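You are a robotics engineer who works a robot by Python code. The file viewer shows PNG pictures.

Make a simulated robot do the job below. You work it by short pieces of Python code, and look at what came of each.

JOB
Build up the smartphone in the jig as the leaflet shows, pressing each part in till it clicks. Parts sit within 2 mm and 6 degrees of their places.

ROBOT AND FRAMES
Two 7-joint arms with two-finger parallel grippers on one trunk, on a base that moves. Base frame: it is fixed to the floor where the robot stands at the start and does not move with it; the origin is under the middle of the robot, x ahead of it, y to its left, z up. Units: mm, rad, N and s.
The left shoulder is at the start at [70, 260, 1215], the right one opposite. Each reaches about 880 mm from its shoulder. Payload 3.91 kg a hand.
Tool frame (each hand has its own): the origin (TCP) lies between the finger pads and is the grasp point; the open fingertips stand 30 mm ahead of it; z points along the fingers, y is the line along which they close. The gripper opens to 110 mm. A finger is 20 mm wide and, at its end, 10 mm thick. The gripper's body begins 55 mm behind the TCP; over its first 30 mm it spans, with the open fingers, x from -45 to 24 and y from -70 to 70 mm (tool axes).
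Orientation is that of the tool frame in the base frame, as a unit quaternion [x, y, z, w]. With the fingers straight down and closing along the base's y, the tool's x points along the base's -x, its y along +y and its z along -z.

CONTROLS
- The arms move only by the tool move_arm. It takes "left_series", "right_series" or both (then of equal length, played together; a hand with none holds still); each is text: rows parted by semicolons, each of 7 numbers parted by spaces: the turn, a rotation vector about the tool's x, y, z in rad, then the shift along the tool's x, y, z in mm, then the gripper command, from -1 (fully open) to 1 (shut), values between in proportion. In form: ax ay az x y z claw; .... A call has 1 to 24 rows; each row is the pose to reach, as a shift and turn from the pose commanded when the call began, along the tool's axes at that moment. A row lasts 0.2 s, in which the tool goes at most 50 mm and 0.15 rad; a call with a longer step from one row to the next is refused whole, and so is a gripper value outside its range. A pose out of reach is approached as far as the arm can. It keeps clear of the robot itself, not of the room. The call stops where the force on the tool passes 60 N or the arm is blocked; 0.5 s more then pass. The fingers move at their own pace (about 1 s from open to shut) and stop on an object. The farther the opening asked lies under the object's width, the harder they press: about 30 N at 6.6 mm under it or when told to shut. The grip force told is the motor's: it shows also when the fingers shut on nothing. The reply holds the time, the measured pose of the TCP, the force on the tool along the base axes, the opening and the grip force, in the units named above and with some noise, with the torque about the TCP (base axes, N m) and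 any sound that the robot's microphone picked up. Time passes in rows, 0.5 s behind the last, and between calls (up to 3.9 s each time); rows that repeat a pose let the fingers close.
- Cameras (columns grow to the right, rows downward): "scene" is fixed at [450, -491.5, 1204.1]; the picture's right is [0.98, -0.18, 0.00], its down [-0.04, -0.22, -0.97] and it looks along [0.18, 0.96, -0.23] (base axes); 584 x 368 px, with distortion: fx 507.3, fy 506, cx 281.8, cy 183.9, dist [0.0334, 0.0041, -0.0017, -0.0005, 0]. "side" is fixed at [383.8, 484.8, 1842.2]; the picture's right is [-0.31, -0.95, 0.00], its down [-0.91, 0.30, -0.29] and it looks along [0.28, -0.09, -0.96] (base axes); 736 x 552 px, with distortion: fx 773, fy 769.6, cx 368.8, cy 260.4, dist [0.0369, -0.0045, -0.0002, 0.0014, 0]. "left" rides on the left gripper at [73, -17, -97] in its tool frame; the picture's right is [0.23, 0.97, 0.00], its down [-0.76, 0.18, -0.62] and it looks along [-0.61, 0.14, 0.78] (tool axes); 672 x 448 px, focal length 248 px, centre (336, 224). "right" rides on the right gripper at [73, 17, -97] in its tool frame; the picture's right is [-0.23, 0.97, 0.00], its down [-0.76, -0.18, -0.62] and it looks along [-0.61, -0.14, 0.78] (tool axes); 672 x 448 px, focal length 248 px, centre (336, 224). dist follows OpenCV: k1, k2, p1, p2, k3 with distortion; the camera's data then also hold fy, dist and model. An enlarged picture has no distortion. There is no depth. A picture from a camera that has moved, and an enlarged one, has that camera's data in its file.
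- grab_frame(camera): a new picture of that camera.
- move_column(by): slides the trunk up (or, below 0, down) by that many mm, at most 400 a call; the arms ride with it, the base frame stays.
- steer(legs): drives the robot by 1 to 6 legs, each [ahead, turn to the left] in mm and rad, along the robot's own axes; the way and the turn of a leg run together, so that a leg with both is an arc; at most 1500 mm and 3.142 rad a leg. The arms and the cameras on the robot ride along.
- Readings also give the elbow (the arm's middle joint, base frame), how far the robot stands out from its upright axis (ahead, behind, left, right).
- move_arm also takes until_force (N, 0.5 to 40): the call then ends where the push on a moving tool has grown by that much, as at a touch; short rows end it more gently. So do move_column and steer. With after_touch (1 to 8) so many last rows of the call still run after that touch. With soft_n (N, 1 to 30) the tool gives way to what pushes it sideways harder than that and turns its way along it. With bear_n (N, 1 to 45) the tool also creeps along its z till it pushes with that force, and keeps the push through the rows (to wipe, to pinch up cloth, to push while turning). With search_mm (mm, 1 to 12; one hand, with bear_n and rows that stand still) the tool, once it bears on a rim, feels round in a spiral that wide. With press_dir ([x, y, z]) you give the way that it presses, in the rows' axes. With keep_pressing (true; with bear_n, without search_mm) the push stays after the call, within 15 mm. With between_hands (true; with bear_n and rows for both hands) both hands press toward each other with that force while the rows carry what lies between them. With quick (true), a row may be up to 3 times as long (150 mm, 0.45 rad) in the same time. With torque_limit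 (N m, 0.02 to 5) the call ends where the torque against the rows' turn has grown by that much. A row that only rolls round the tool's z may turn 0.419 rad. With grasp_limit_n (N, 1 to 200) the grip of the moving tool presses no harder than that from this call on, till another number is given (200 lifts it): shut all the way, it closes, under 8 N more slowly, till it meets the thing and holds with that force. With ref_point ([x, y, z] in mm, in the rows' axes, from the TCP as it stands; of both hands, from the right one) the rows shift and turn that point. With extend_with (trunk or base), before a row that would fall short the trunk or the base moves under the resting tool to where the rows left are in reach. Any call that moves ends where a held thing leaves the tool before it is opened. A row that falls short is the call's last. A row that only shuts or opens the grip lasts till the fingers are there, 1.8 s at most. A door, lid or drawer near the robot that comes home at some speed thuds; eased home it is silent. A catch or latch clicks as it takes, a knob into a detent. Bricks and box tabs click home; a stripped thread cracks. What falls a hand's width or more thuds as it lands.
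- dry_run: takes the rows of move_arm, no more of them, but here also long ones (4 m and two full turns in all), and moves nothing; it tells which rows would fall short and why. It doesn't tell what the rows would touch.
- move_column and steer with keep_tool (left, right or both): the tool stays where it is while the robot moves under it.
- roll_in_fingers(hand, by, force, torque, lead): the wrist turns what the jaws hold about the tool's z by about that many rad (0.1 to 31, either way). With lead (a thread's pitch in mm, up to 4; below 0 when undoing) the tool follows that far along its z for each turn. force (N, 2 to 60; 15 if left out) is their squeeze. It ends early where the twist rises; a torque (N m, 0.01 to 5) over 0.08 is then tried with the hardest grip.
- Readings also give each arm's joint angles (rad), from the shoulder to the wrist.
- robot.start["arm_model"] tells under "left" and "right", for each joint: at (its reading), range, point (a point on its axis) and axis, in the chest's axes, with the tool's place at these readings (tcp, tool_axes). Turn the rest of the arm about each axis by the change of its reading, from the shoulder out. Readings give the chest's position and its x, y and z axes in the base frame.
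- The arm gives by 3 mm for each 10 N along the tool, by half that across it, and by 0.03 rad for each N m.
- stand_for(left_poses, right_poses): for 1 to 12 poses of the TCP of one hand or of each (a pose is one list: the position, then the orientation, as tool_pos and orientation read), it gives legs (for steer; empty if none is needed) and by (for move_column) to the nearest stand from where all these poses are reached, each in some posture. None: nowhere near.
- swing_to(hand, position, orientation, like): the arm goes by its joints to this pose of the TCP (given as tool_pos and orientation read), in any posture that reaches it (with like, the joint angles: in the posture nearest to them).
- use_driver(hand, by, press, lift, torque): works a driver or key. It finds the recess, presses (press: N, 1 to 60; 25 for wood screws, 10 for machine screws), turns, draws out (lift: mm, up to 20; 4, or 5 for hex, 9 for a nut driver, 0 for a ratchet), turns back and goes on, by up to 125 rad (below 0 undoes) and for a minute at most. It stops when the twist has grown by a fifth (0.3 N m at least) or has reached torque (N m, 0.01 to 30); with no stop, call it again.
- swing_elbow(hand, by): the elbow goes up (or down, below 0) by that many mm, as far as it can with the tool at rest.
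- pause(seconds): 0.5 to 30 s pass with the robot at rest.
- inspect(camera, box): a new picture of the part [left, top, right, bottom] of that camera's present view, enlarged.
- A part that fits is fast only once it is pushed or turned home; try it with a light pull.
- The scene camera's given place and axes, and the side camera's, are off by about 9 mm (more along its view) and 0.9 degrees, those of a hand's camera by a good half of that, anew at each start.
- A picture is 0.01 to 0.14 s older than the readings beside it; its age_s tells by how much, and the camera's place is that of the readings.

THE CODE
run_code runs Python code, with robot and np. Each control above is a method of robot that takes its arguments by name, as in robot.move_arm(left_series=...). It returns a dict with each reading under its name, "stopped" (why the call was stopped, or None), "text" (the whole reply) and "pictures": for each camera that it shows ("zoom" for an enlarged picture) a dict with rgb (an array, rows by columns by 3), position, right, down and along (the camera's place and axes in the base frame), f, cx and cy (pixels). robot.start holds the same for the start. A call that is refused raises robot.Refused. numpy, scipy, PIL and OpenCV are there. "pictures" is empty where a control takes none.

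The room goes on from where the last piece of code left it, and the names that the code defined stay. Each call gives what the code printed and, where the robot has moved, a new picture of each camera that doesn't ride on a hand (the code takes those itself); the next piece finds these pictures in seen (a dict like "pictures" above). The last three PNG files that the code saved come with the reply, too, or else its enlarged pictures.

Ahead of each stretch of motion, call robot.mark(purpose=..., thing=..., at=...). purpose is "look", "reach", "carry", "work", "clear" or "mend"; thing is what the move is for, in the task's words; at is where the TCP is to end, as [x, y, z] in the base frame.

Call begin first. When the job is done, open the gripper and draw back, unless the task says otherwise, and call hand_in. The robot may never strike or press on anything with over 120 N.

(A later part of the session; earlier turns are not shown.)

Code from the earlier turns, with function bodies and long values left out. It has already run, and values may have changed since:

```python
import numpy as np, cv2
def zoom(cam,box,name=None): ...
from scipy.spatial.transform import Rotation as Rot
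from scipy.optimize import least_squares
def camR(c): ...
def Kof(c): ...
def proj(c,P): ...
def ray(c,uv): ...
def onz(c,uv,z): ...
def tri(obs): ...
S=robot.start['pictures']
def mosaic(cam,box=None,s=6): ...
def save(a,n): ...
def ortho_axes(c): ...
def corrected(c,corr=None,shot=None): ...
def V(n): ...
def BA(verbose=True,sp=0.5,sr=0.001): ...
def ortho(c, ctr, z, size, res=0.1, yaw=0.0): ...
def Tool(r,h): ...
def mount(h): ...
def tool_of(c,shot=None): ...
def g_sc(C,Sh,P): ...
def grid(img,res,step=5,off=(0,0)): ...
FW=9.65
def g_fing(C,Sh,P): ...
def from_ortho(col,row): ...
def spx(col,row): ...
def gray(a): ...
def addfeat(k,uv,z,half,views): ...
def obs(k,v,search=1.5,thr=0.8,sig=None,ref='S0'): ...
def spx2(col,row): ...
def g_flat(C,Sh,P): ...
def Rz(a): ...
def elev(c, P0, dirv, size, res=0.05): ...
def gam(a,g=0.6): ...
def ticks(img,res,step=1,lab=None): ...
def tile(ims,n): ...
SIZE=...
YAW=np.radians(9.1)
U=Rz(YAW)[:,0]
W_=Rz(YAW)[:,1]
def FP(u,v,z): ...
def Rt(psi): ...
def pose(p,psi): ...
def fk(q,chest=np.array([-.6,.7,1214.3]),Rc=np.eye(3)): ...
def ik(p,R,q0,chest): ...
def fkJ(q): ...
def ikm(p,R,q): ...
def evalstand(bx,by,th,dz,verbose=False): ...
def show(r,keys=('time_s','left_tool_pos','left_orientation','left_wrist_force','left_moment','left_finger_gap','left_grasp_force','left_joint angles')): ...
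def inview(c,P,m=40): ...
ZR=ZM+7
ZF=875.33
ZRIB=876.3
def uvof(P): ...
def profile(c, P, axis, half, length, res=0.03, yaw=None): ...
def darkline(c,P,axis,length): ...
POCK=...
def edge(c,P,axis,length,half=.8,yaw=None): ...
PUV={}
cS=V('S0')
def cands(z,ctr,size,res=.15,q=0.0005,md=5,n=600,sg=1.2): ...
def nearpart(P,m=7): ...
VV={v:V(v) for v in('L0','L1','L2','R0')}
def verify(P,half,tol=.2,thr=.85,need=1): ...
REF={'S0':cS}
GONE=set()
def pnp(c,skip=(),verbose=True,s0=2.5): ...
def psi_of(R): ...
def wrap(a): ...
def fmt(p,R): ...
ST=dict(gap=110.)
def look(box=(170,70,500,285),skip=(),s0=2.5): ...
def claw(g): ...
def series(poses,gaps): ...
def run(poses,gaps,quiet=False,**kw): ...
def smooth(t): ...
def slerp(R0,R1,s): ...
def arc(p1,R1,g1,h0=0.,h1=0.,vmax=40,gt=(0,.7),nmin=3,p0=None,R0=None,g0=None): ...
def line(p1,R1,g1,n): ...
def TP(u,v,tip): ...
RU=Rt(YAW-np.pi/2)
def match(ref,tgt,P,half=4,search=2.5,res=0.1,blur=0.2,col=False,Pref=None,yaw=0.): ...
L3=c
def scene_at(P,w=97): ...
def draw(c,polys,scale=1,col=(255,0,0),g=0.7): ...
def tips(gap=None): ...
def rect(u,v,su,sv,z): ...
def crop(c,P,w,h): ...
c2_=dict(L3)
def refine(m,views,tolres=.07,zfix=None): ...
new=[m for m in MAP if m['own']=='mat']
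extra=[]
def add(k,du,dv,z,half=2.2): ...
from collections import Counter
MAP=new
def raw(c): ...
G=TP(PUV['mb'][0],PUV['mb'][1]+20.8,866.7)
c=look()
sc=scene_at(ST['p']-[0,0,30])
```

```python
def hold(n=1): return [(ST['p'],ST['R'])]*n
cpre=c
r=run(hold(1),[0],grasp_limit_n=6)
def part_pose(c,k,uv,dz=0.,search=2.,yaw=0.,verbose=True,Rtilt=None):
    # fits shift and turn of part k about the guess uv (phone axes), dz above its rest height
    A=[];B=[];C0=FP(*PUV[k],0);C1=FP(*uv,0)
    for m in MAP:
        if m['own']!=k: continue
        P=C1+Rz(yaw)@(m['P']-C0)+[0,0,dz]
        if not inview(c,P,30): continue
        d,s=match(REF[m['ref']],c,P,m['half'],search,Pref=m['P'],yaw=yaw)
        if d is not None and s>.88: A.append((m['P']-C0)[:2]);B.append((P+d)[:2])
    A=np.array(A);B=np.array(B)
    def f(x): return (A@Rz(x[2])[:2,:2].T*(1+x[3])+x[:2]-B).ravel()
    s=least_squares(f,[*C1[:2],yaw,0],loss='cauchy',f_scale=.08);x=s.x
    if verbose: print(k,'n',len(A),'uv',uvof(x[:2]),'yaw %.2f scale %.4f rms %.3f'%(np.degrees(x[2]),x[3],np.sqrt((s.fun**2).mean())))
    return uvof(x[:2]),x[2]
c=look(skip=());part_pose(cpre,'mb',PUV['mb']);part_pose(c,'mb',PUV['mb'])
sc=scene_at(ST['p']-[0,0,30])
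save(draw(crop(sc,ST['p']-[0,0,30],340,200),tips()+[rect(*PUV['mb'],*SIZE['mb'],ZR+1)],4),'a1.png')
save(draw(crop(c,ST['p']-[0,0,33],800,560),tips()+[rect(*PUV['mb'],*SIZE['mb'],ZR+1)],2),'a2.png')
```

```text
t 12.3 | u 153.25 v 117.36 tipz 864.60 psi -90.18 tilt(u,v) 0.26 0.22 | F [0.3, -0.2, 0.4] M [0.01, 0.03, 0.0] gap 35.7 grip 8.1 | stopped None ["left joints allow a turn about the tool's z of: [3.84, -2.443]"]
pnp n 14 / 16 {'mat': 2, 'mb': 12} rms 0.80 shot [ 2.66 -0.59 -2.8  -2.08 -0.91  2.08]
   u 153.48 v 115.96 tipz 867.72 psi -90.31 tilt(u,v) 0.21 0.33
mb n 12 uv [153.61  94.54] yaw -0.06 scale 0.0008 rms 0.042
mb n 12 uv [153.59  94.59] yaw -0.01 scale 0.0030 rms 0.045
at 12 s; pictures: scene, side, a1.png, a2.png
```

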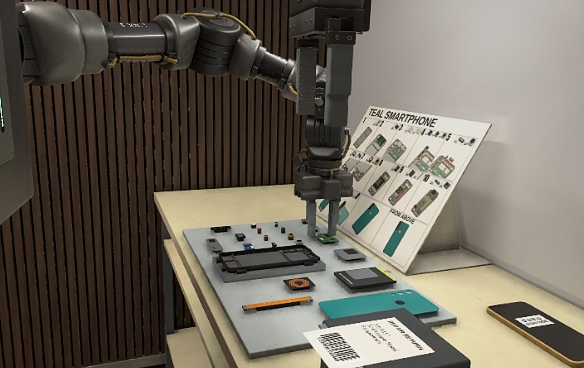

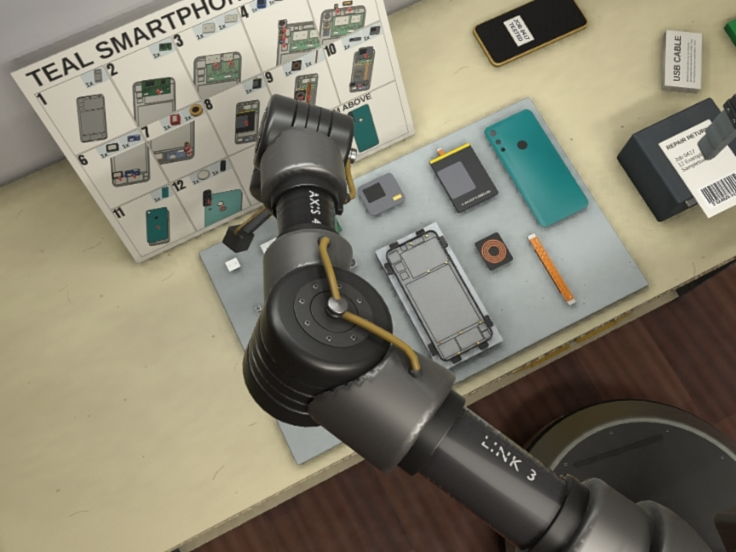

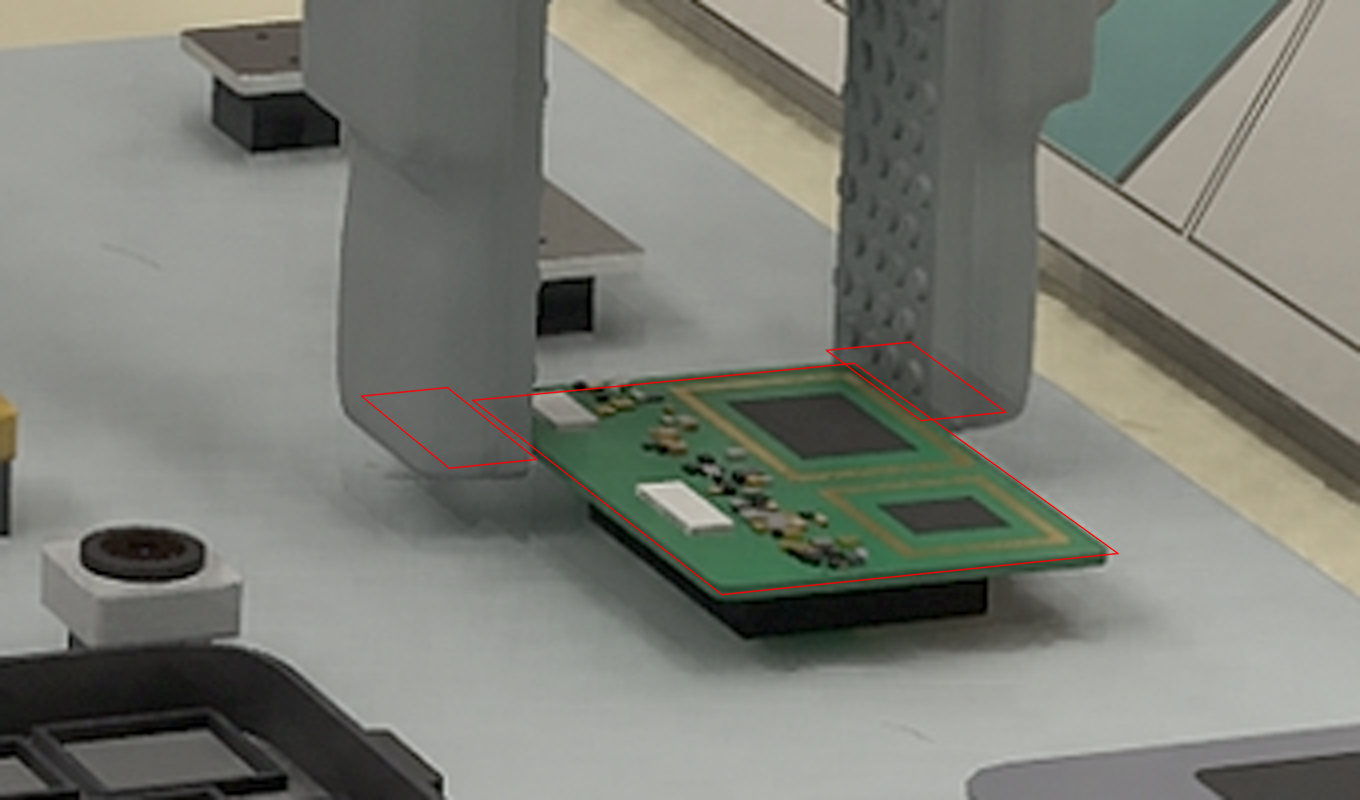

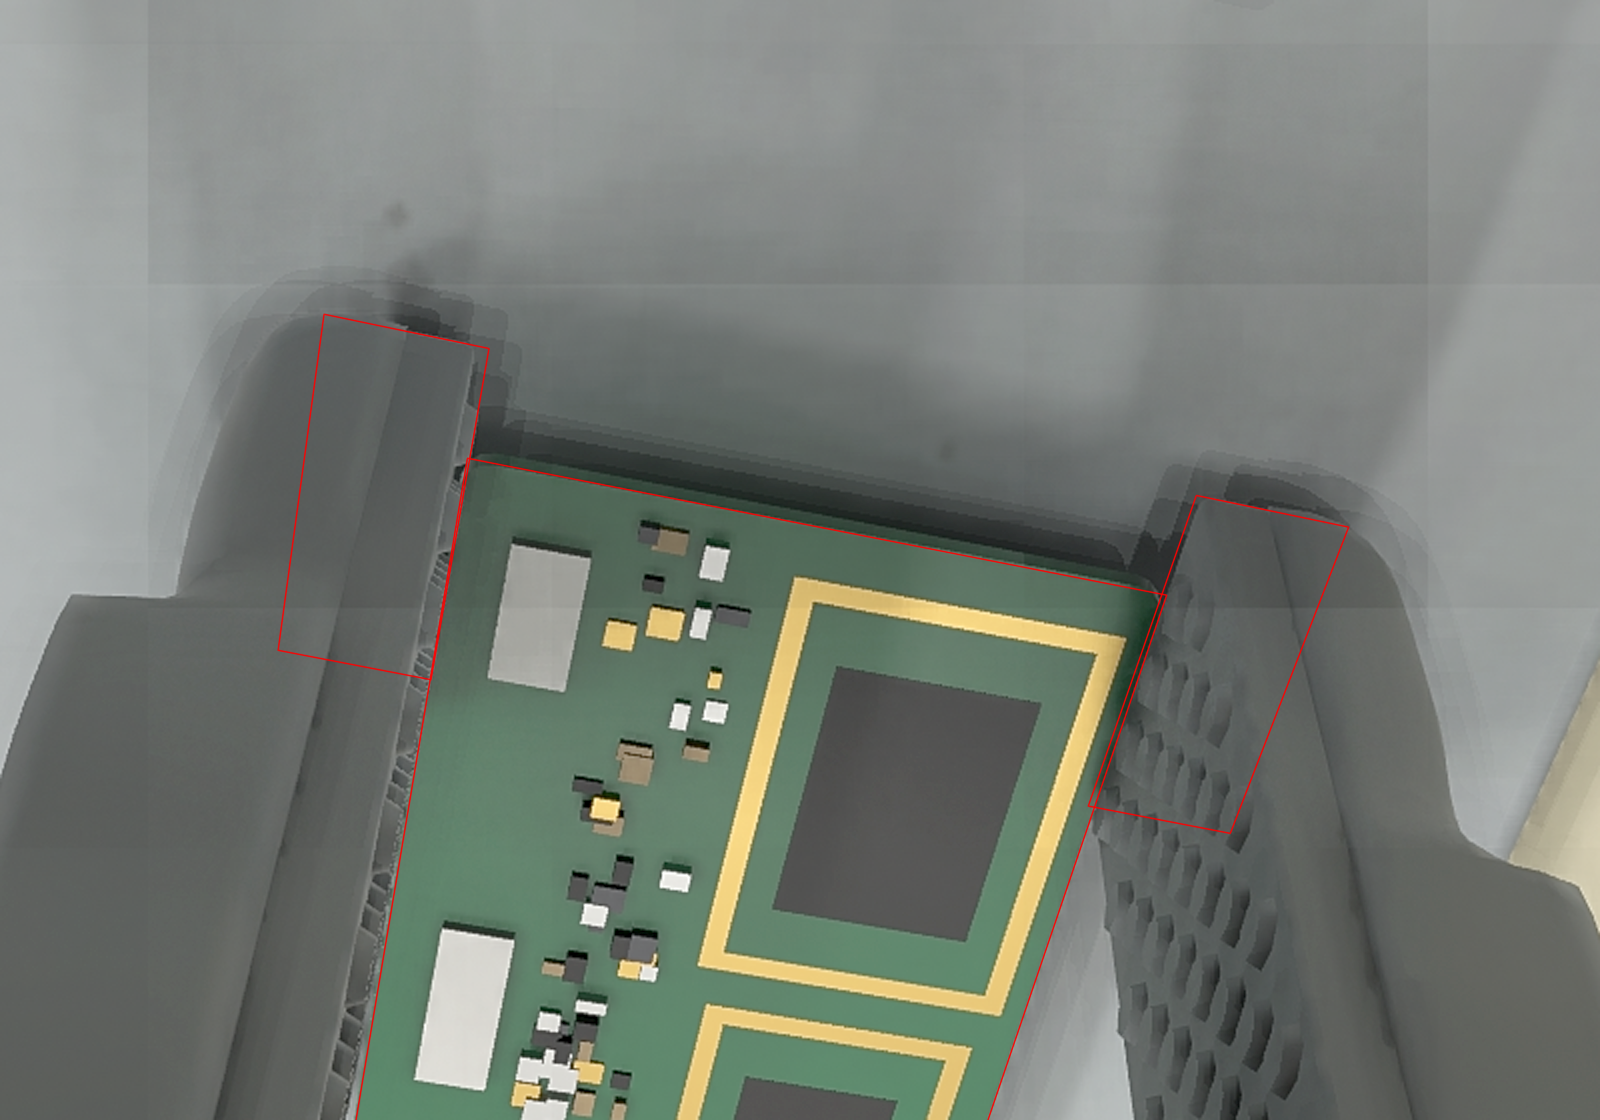

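```python
ST['p']=ST['p']-[0,0,.5]
HELD=dict(k='mb',off=ST['R'].T@(FP(*PUV['mb'],ZR)-ST['p']));print(HELD)
GONE.add('mb')
def carry(p1,R1,g1,clear=18,drop=10,vmax=38,gt=(0,.7),h0=None):
    # arc that ends with a straight piece going down
    p1=np.asarray(p1,float);top=p1+[0,0,drop]
    L=np.linalg.norm((p1-ST['p'])[:2])
    h0=(clear+max(0,top[2]-ST['p'][2])+.08*L) if h0 is None else h0
    ps,gs=arc(top,R1,g1,h0,max(8,clear-drop+.08*L),vmax,gt)
    ps=ps[:-1]+[(top,R1),(p1+[0,0,drop*.35],R1),(p1,R1)];gs=gs+[g1,g1]
    return ps,gs
def tcp_for(u,v,zb,R): return FP(u,v,zb)-R@HELD['off']
G=tcp_for(*POCK['mb'],885.5,RU);print(fmt(G,RU))
ps,gs=carry(G,RU,0);print([fmt(*p)[:34] for p in ps])
robot.mark(purpose='carry',thing='main board',at=[float(x) for x in tcp_for(*POCK['mb'],877,RU)])
r=run(ps,gs)
c=look(box=(150,60,520,285));save(c['rgb'],'a1.png')
Pb=ST['p']+ST['R']@HELD['off'];print(uvof(Pb),Pb[2])
part_pose(c,'mb',uvof(Pb),Pb[2]-ZR)
sc=scene_at(ST['p']-[0,0,30])
save(draw(crop(sc,ST['p']-[0,0,30],400,240),tips()+[rect(*uvof(Pb),*SIZE['mb'],Pb[2]+1)],4),'a2.png')
```

```text
{'k': 'mb', 'off': array([-21.59,   0.13,  29.67])}
u 50.95 v 13.29 tipz 885.17 psi -90.00 tilt(u,v) 0.00 0.00
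['u 151.98 v 114.45 tipz 878.58 psi ', 'u 143.87 v 106.34 tipz 893.01 psi ', 'u 126.41 v 88.85 tipz 904.61 psi -', 'u 102.22 v 64.63 tipz 910.14 psi -', 'u 78.02 v 40.40 tipz 909.50 psi -9', 'u 60.56 v 22.91 tipz 904.87 psi -9', 'u 52.46 v 14.80 tipz 899.22 psi -9', 'u 50.95 v 13.29 tipz 895.17 psi -9', 'u 50.95 v 13.29 tipz 888.67 psi -9', 'u 50.95 v 13.29 tipz 885.17 psi -9']
t 14.8 | u 52.75 v 14.05 tipz 884.30 psi -90.18 tilt(u,v) -0.32 0.03 | F [0.5, -0.5, -0.2] M [0.01, 0.02, -0.01] gap 35.7 grip 8.1 | stopped None ["left joints allow a turn about the tool's z of: [4.189, -1.92]"]
pnp n 13 / 13 {'mat': 6, 'tc': 4, 'frame': 3} rms 0.60 shot [-1.37 -0.06  0.04 -0.8  -0.24  2.03]
   u 51.95 v 13.16 tipz 885.19 psi -90.17 tilt(u,v) -0.27 0.05
[51.88 -8.41] 885.4986829680786
mb n 12 uv [51.79 -8.  ] yaw 0.17 scale 0.0022 rms 0.048
at 15 s; pictures: scene, side, a2.png
```

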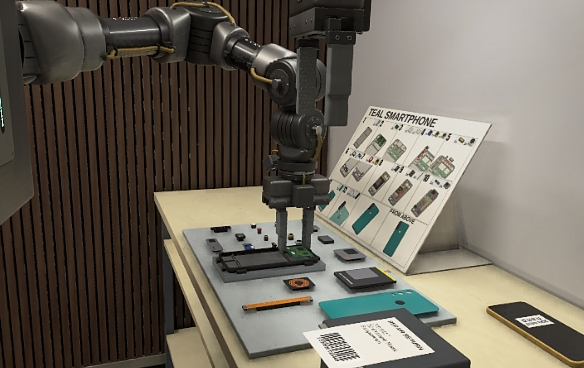

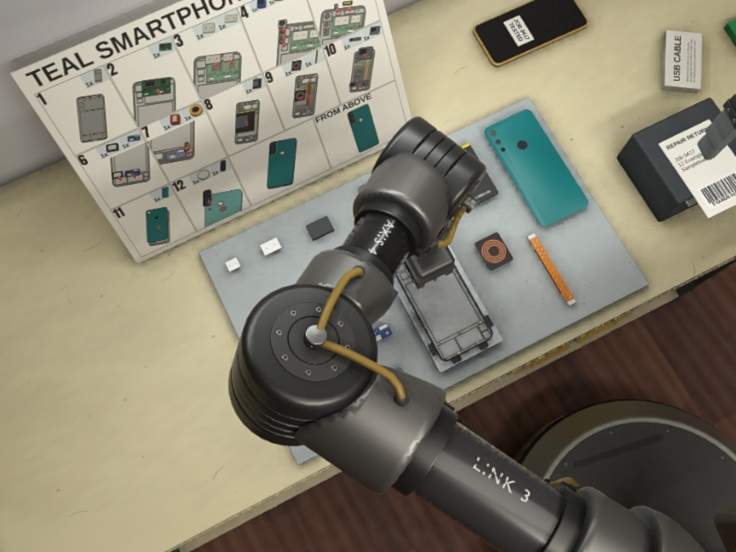

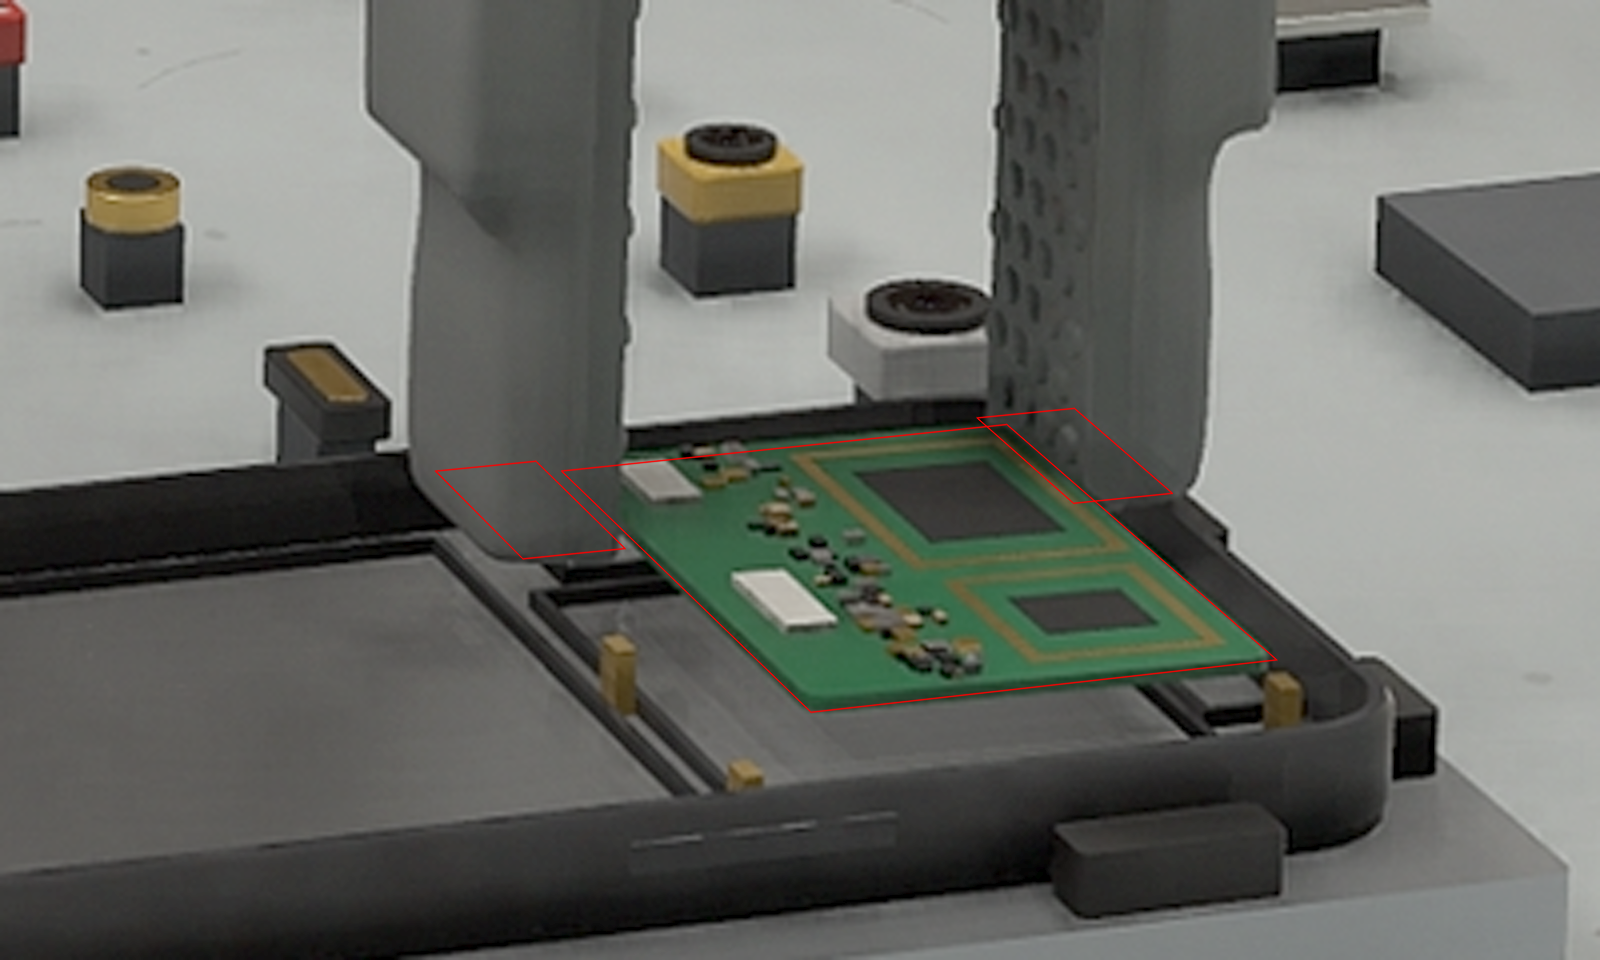

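```python
def part6(cams,k,uv,zb,yaw=0.,search=2.,thr=.8,zs=1.0):
    C0=FP(*PUV[k],ZR);x=np.r_[FP(*uv,zb),0,0,yaw];x0=x.copy();ms=[m for m in MAP if m['own']==k]
    def pos(x,P): return x[:3]+(P-C0)@Rot.from_rotvec(x[3:]).as_matrix().T
    for s_ in(search,.9):
        ob=[]
        for c in cams:
            for m in ms:
                P=pos(x,m['P'])
                if not inview(c,P,20): continue
                d,s=match(REF[m['ref']],c,P,m['half'],s_*(1.8 if c['cam']=='scene' else 1),Pref=m['P'],yaw=x[5],blur=.2 if c['cam']=='left' else .45)
                if d is not None and s>thr: ob.append((c,m['P'],proj(c,P+d)[0]))
        def f(x): return np.r_[np.concatenate([(proj(c,pos(x,P))[0]-uv_)/.5 for c,P,uv_ in ob]),(x-x0)/[2,2,zs,.02,.02,.03]]
        sol=least_squares(f,x,loss='cauchy',f_scale=2,x_scale=[1,1,1,.02,.02,.02]);x=sol.x
    w=Rz(-YAW)@x[3:]
    print(k,dict(Counter(o[0]['cam'] for o in ob)),'uv',uvof(x[:3]),'zb %.2f'%x[2],'rot about u,v,z',np.degrees(w),'rms px %.2f'%(np.sqrt((sol.fun[:-6]**2).mean())*.5))
    return x
x=part6([c],'mb',(51.8,-7.8),886.2);x=part6([c,sc],'mb',(51.8,-7.8),886.2)
save(np.hstack([draw(crop(c,FP(51,5,880),900,900),tips()+[rect(*POCK['mb'],37.3,52.7,ZRIB),rect(*POCK['camY'],11.4,11.4,ZRIB),rect(*POCK['camB'],9.4,9.4,ZRIB),rect(*POCK['bat'],85.14,63.22,ZRIB)],1.6)]),'a1.png')
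```

```text
mb {'left': 12} uv [51.8  -8.01] zb 885.54 rot about u,v,z [-0.24  0.66  0.09] rms px 0.27
mb {'left': 12, 'scene': 5} uv [51.77 -7.85] zb 885.76 rot about u,v,z [-0.09  0.67  0.1 ] rms px 0.33
at 15 s; pictures: a1.png
```

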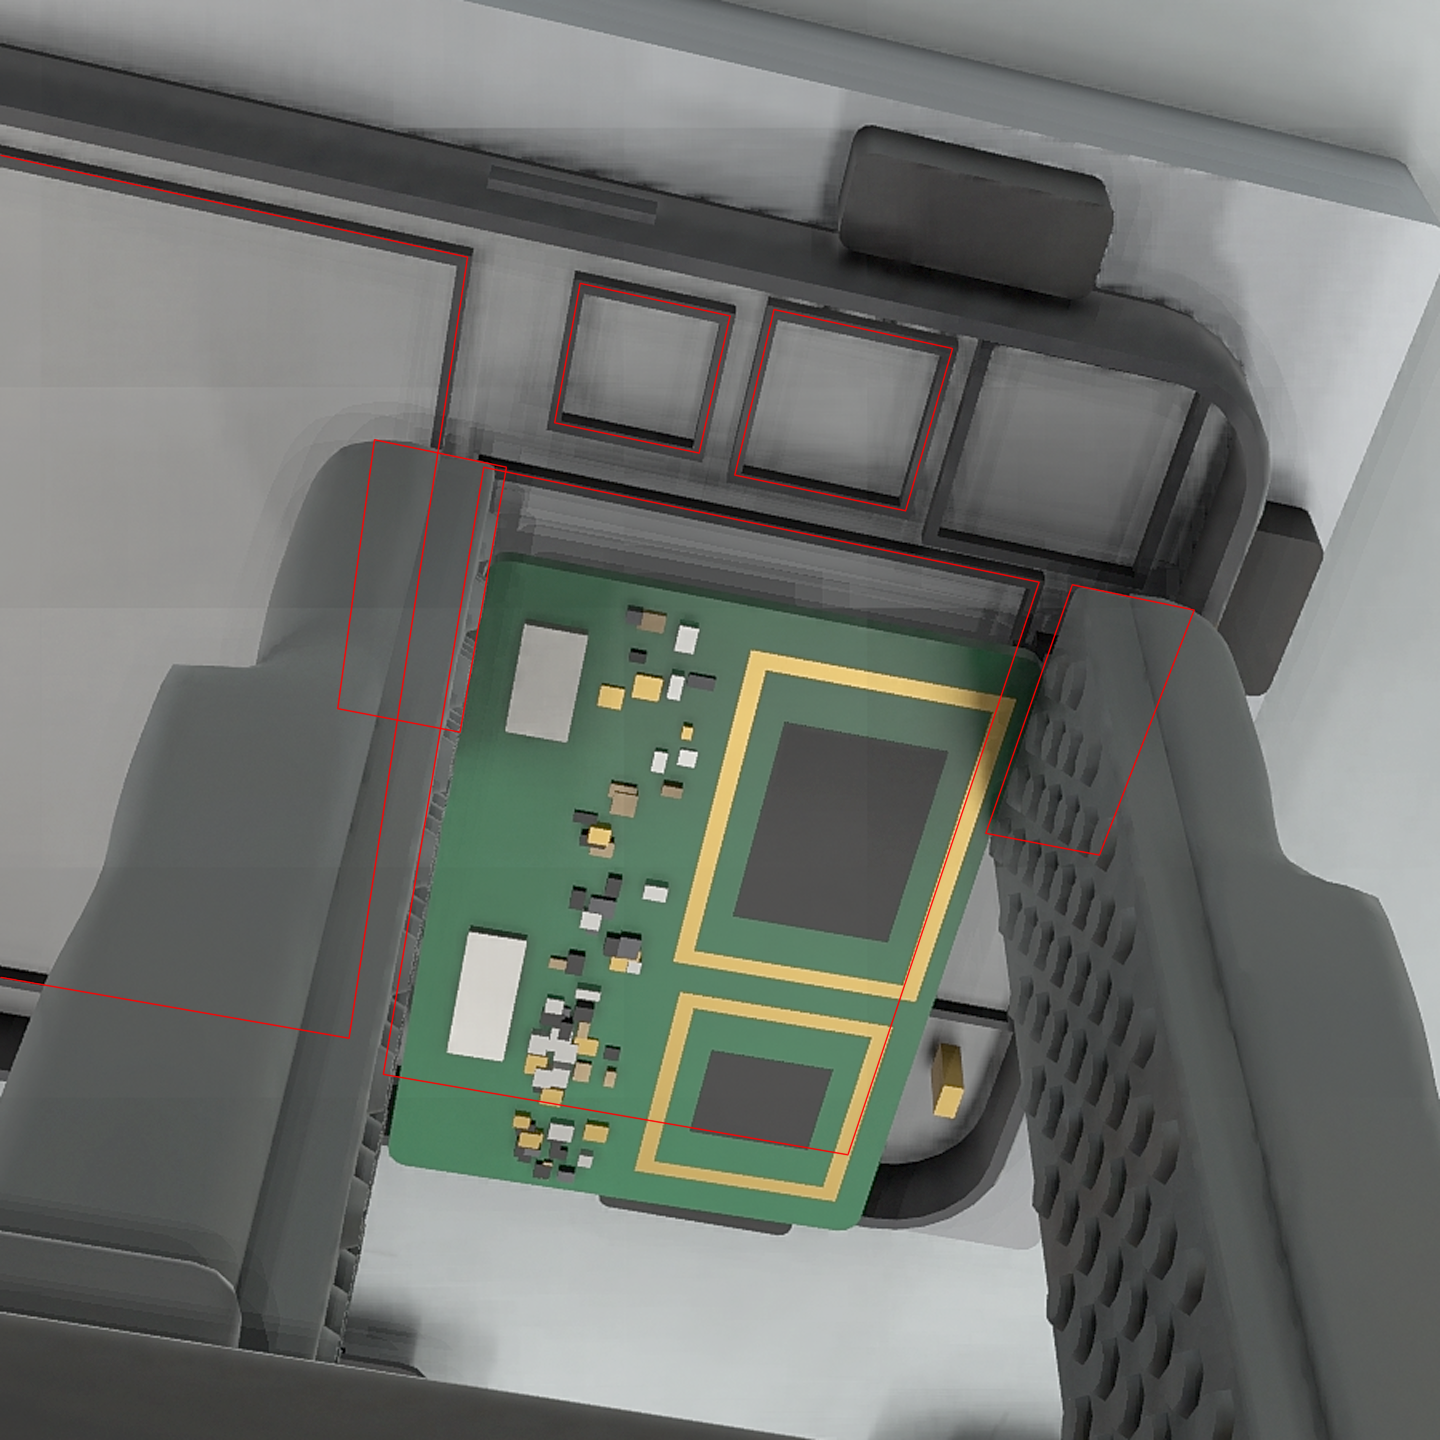

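```python
def shift(du,dv,dz): return ST['p']+du*U+dv*W_+[0,0,dz]
def down(du,dv,dz,n,g,R=None,k=2,**kw):
    p0=ST['p'];R=ST['R'] if R is None else R
    ps=[(p0+(du*U+dv*W_)*min(1,(i+1)/k)+[0,0,dz*(i+1)/n],slerp(ST['R'],R,min(1,(i+1)/k))) for i in range(n)]
    return run(ps,[g]*n,**kw)
HELD['off']=ST['R'].T@(x[:3]-ST['p']);print(HELD)
r=down(50.95-51.77,-8.3+7.85,-8.6,6,0,until_force=3)
c=look(box=(150,60,520,285));sc=scene_at(ST['p']-[0,0,30])
Pb=ST['p']+ST['R']@HELD['off'];x=part6([c,sc],'mb',uvof(Pb),Pb[2])
save(draw(crop(c,FP(51,5,880),900,900),tips()+[rect(*POCK['mb'],37.3,52.7,ZRIB)],1.4),'a1.png')
save(draw(crop(sc,ST['p']-[0,0,30],400,240),tips(),3),'a2.png')
```

```text
{'k': 'mb', 'off': array([-21.03,   0.02,  29.41])}
t 16.6 | u 52.59 v 13.06 tipz 877.10 psi -90.18 tilt(u,v) -0.16 0.01 | F [-0.5, -0.6, 0.4] M [-0.02, 0.0, -0.01] gap 35.7 grip 7.5 | stopped stopped in row 6 (left hand): the force on the tool changed by as much as was asked; the commanded pose now lies on the row's line, as far along as the tool got ["left joints allow a turn about the tool's z of: [4.189, -1.92]", "stopped in row 6 (left hand): the force on the tool changed by as much as was asked; the commanded pose now lies on the row's line, as far along as the tool got"]
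pnp n 13 / 14 {'mat': 5, 'tc': 4, 'frame': 3, 'jig': 1} rms 0.65 shot [ 1.06  0.61  0.51  0.63 -0.09  1.78]
   u 51.44 v 12.88 tipz 877.98 psi -90.16 tilt(u,v) -0.27 0.10
mb {'left': 12, 'scene': 6} uv [51.25 -8.04] zb 878.58 rot about u,v,z [-0.02  0.65  0.13] rms px 0.32
at 17 s; pictures: scene, side, a1.png, a2.png
```

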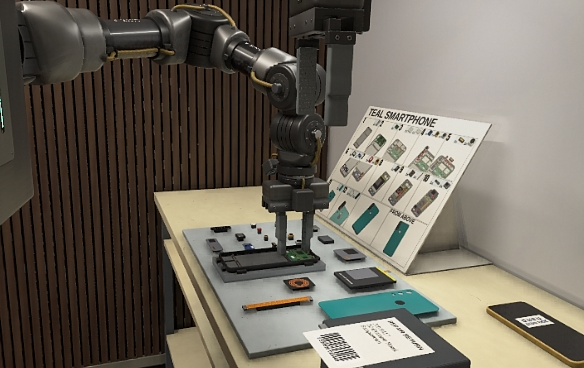

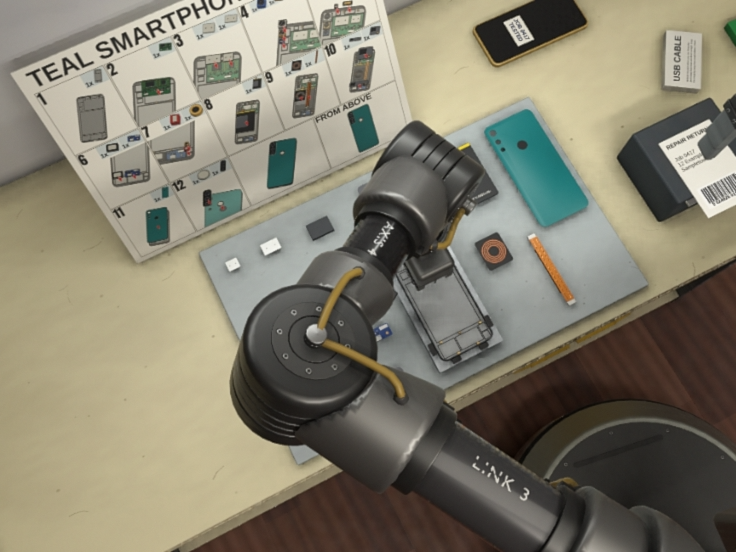

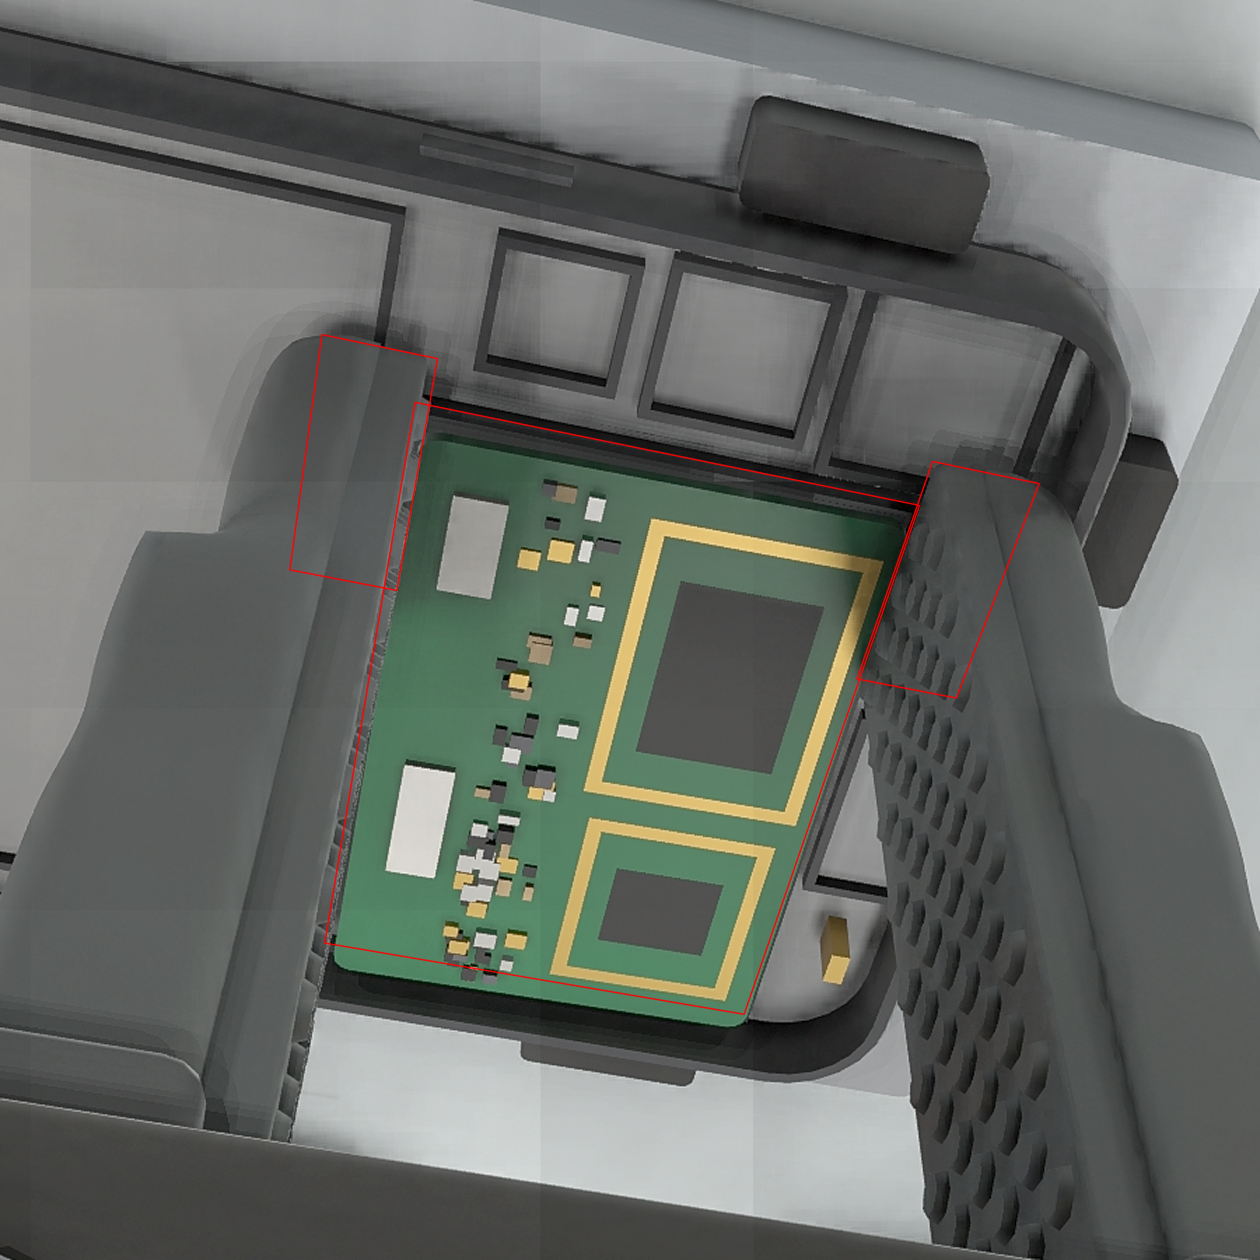

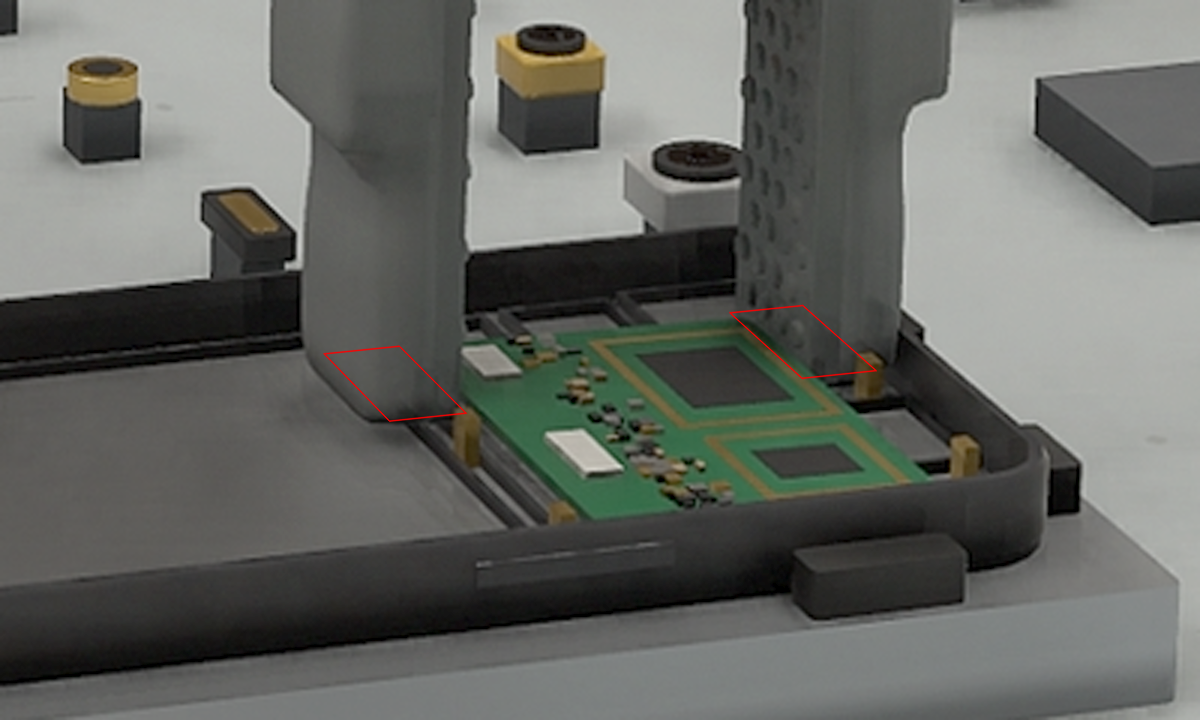

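```python
r=down(-.45,-.35,-1.6,3,0,k=1,until_force=4)
c=look(box=(150,60,520,285));sc=scene_at(ST['p']-[0,0,30])
Pb=ST['p']+ST['R']@HELD['off'];x=part6([c,sc],'mb',uvof(Pb),Pb[2])
```

```text
t 17.4 | u 52.51 v 12.57 tipz 877.10 psi -90.18 tilt(u,v) -0.24 0.10 | F [-0.1, -0.1, 3.1] M [-0.04, -0.05, -0.01] gap 35.7 grip 7.2 | stopped None ["left joints allow a turn about the tool's z of: [4.189, -1.92]"]
pnp n 14 / 16 {'mat': 5, 'tc': 4, 'frame': 4, 'jig': 1} rms 0.70 shot [-0.06  1.47  1.22 -0.14  0.69 -0.03]
   u 51.32 v 12.48 tipz 877.92 psi -90.12 tilt(u,v) -0.22 0.15
mb {'left': 12, 'scene': 4} uv [51.17 -8.44] zb 878.48 rot about u,v,z [0.04 0.61 0.16] rms px 0.26
at 17 s; pictures: scene, side, 259_zoom.png, 260_zoom.png, 261_zoom.png
```

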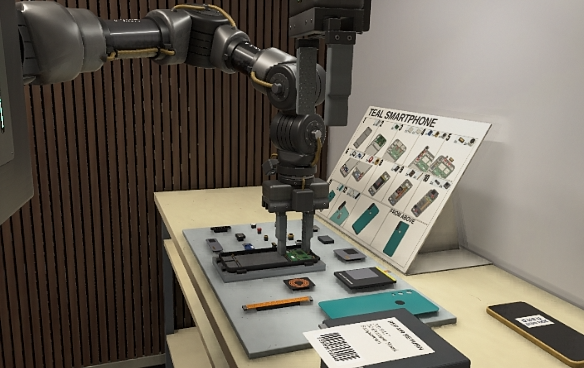

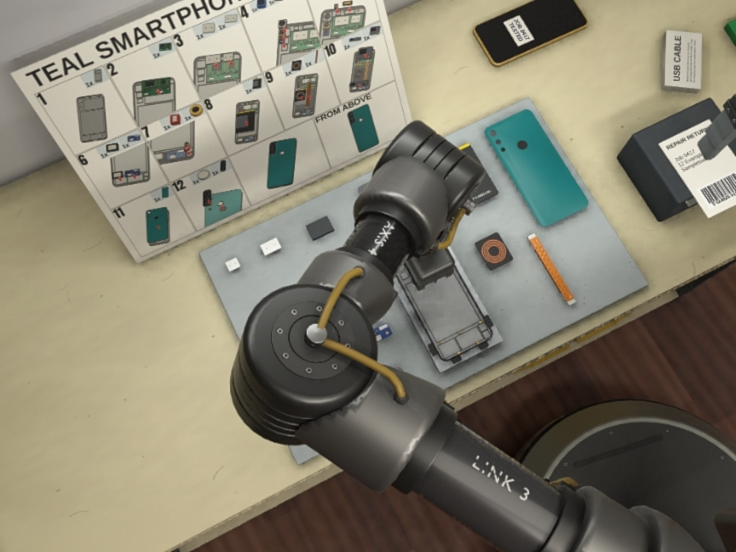

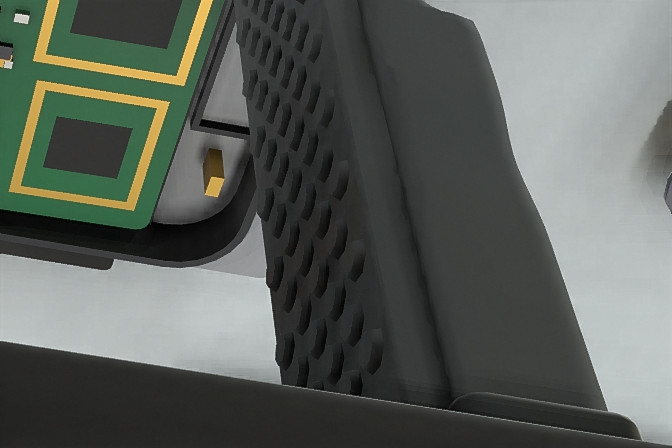

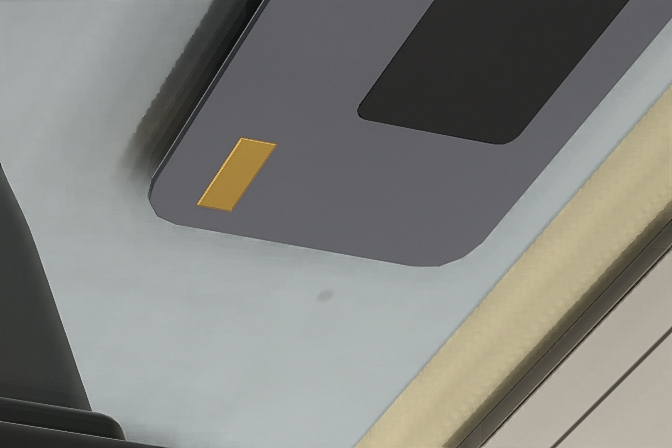

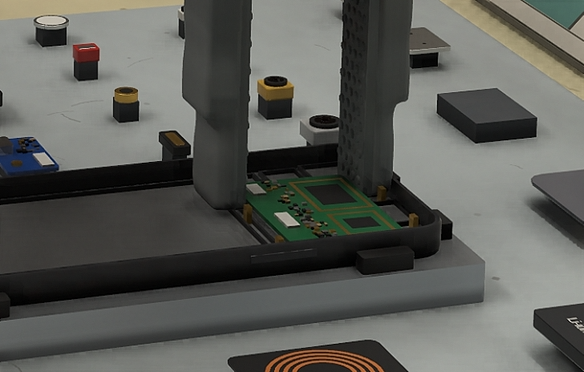

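```python
robot.mark(purpose='clear',thing='main board',at=[float(x) for x in TP(51,-8.3,885)])
R=ST['R']
ps=[(ST['p'],R),(shift(-1.2,0,3.5),R),(shift(-1.2,-1,9),R),(TP(51,2,890),R),(TP(51,-6,889),R),(TP(51,-8.3,886),R),(TP(51,-8.3,884),R)]
r=run(ps,[39.2,39.2,39.2,25,10,10,10])
c=look(box=(150,60,520,285));sc=scene_at(FP(51,-8,877))
x=part6([c,sc],'mb',POCK['mb'],ZF+.3)
save(draw(crop(c,FP(51,-5,877),900,800),tips()+[rect(*POCK['mb'],37.3,52.7,ZRIB)],1.4),'a1.png')
save(draw(crop(sc,FP(51,-8,877),400,240),[],3),'a2.png')
```

```text
t 19.4 | u 51.89 v -9.00 tipz 881.00 psi -90.18 tilt(u,v) -0.16 0.01 | F [-0.4, 0.3, -0.4] M [0.03, -0.02, -0.01] gap 21.4 grip 0.2 | stopped None ["left joints allow a turn about the tool's z of: [4.189, -1.745]"]
pnp n 19 / 19 {'mat': 5, 'tc': 4, 'bat': 1, 'frame': 9} rms 1.00 shot [ 0.61 -1.72  0.72 -1.31  0.09  1.81]
   u 50.11 v -8.55 tipz 882.95 psi -90.12 tilt(u,v) -0.11 0.09
mb {'left': 9, 'scene': 5} uv [50.73 -8.41] zb 876.80 rot about u,v,z [-0.17 -0.06  0.4 ] rms px 0.51
at 20 s; pictures: scene, side, a1.png, a2.png
```

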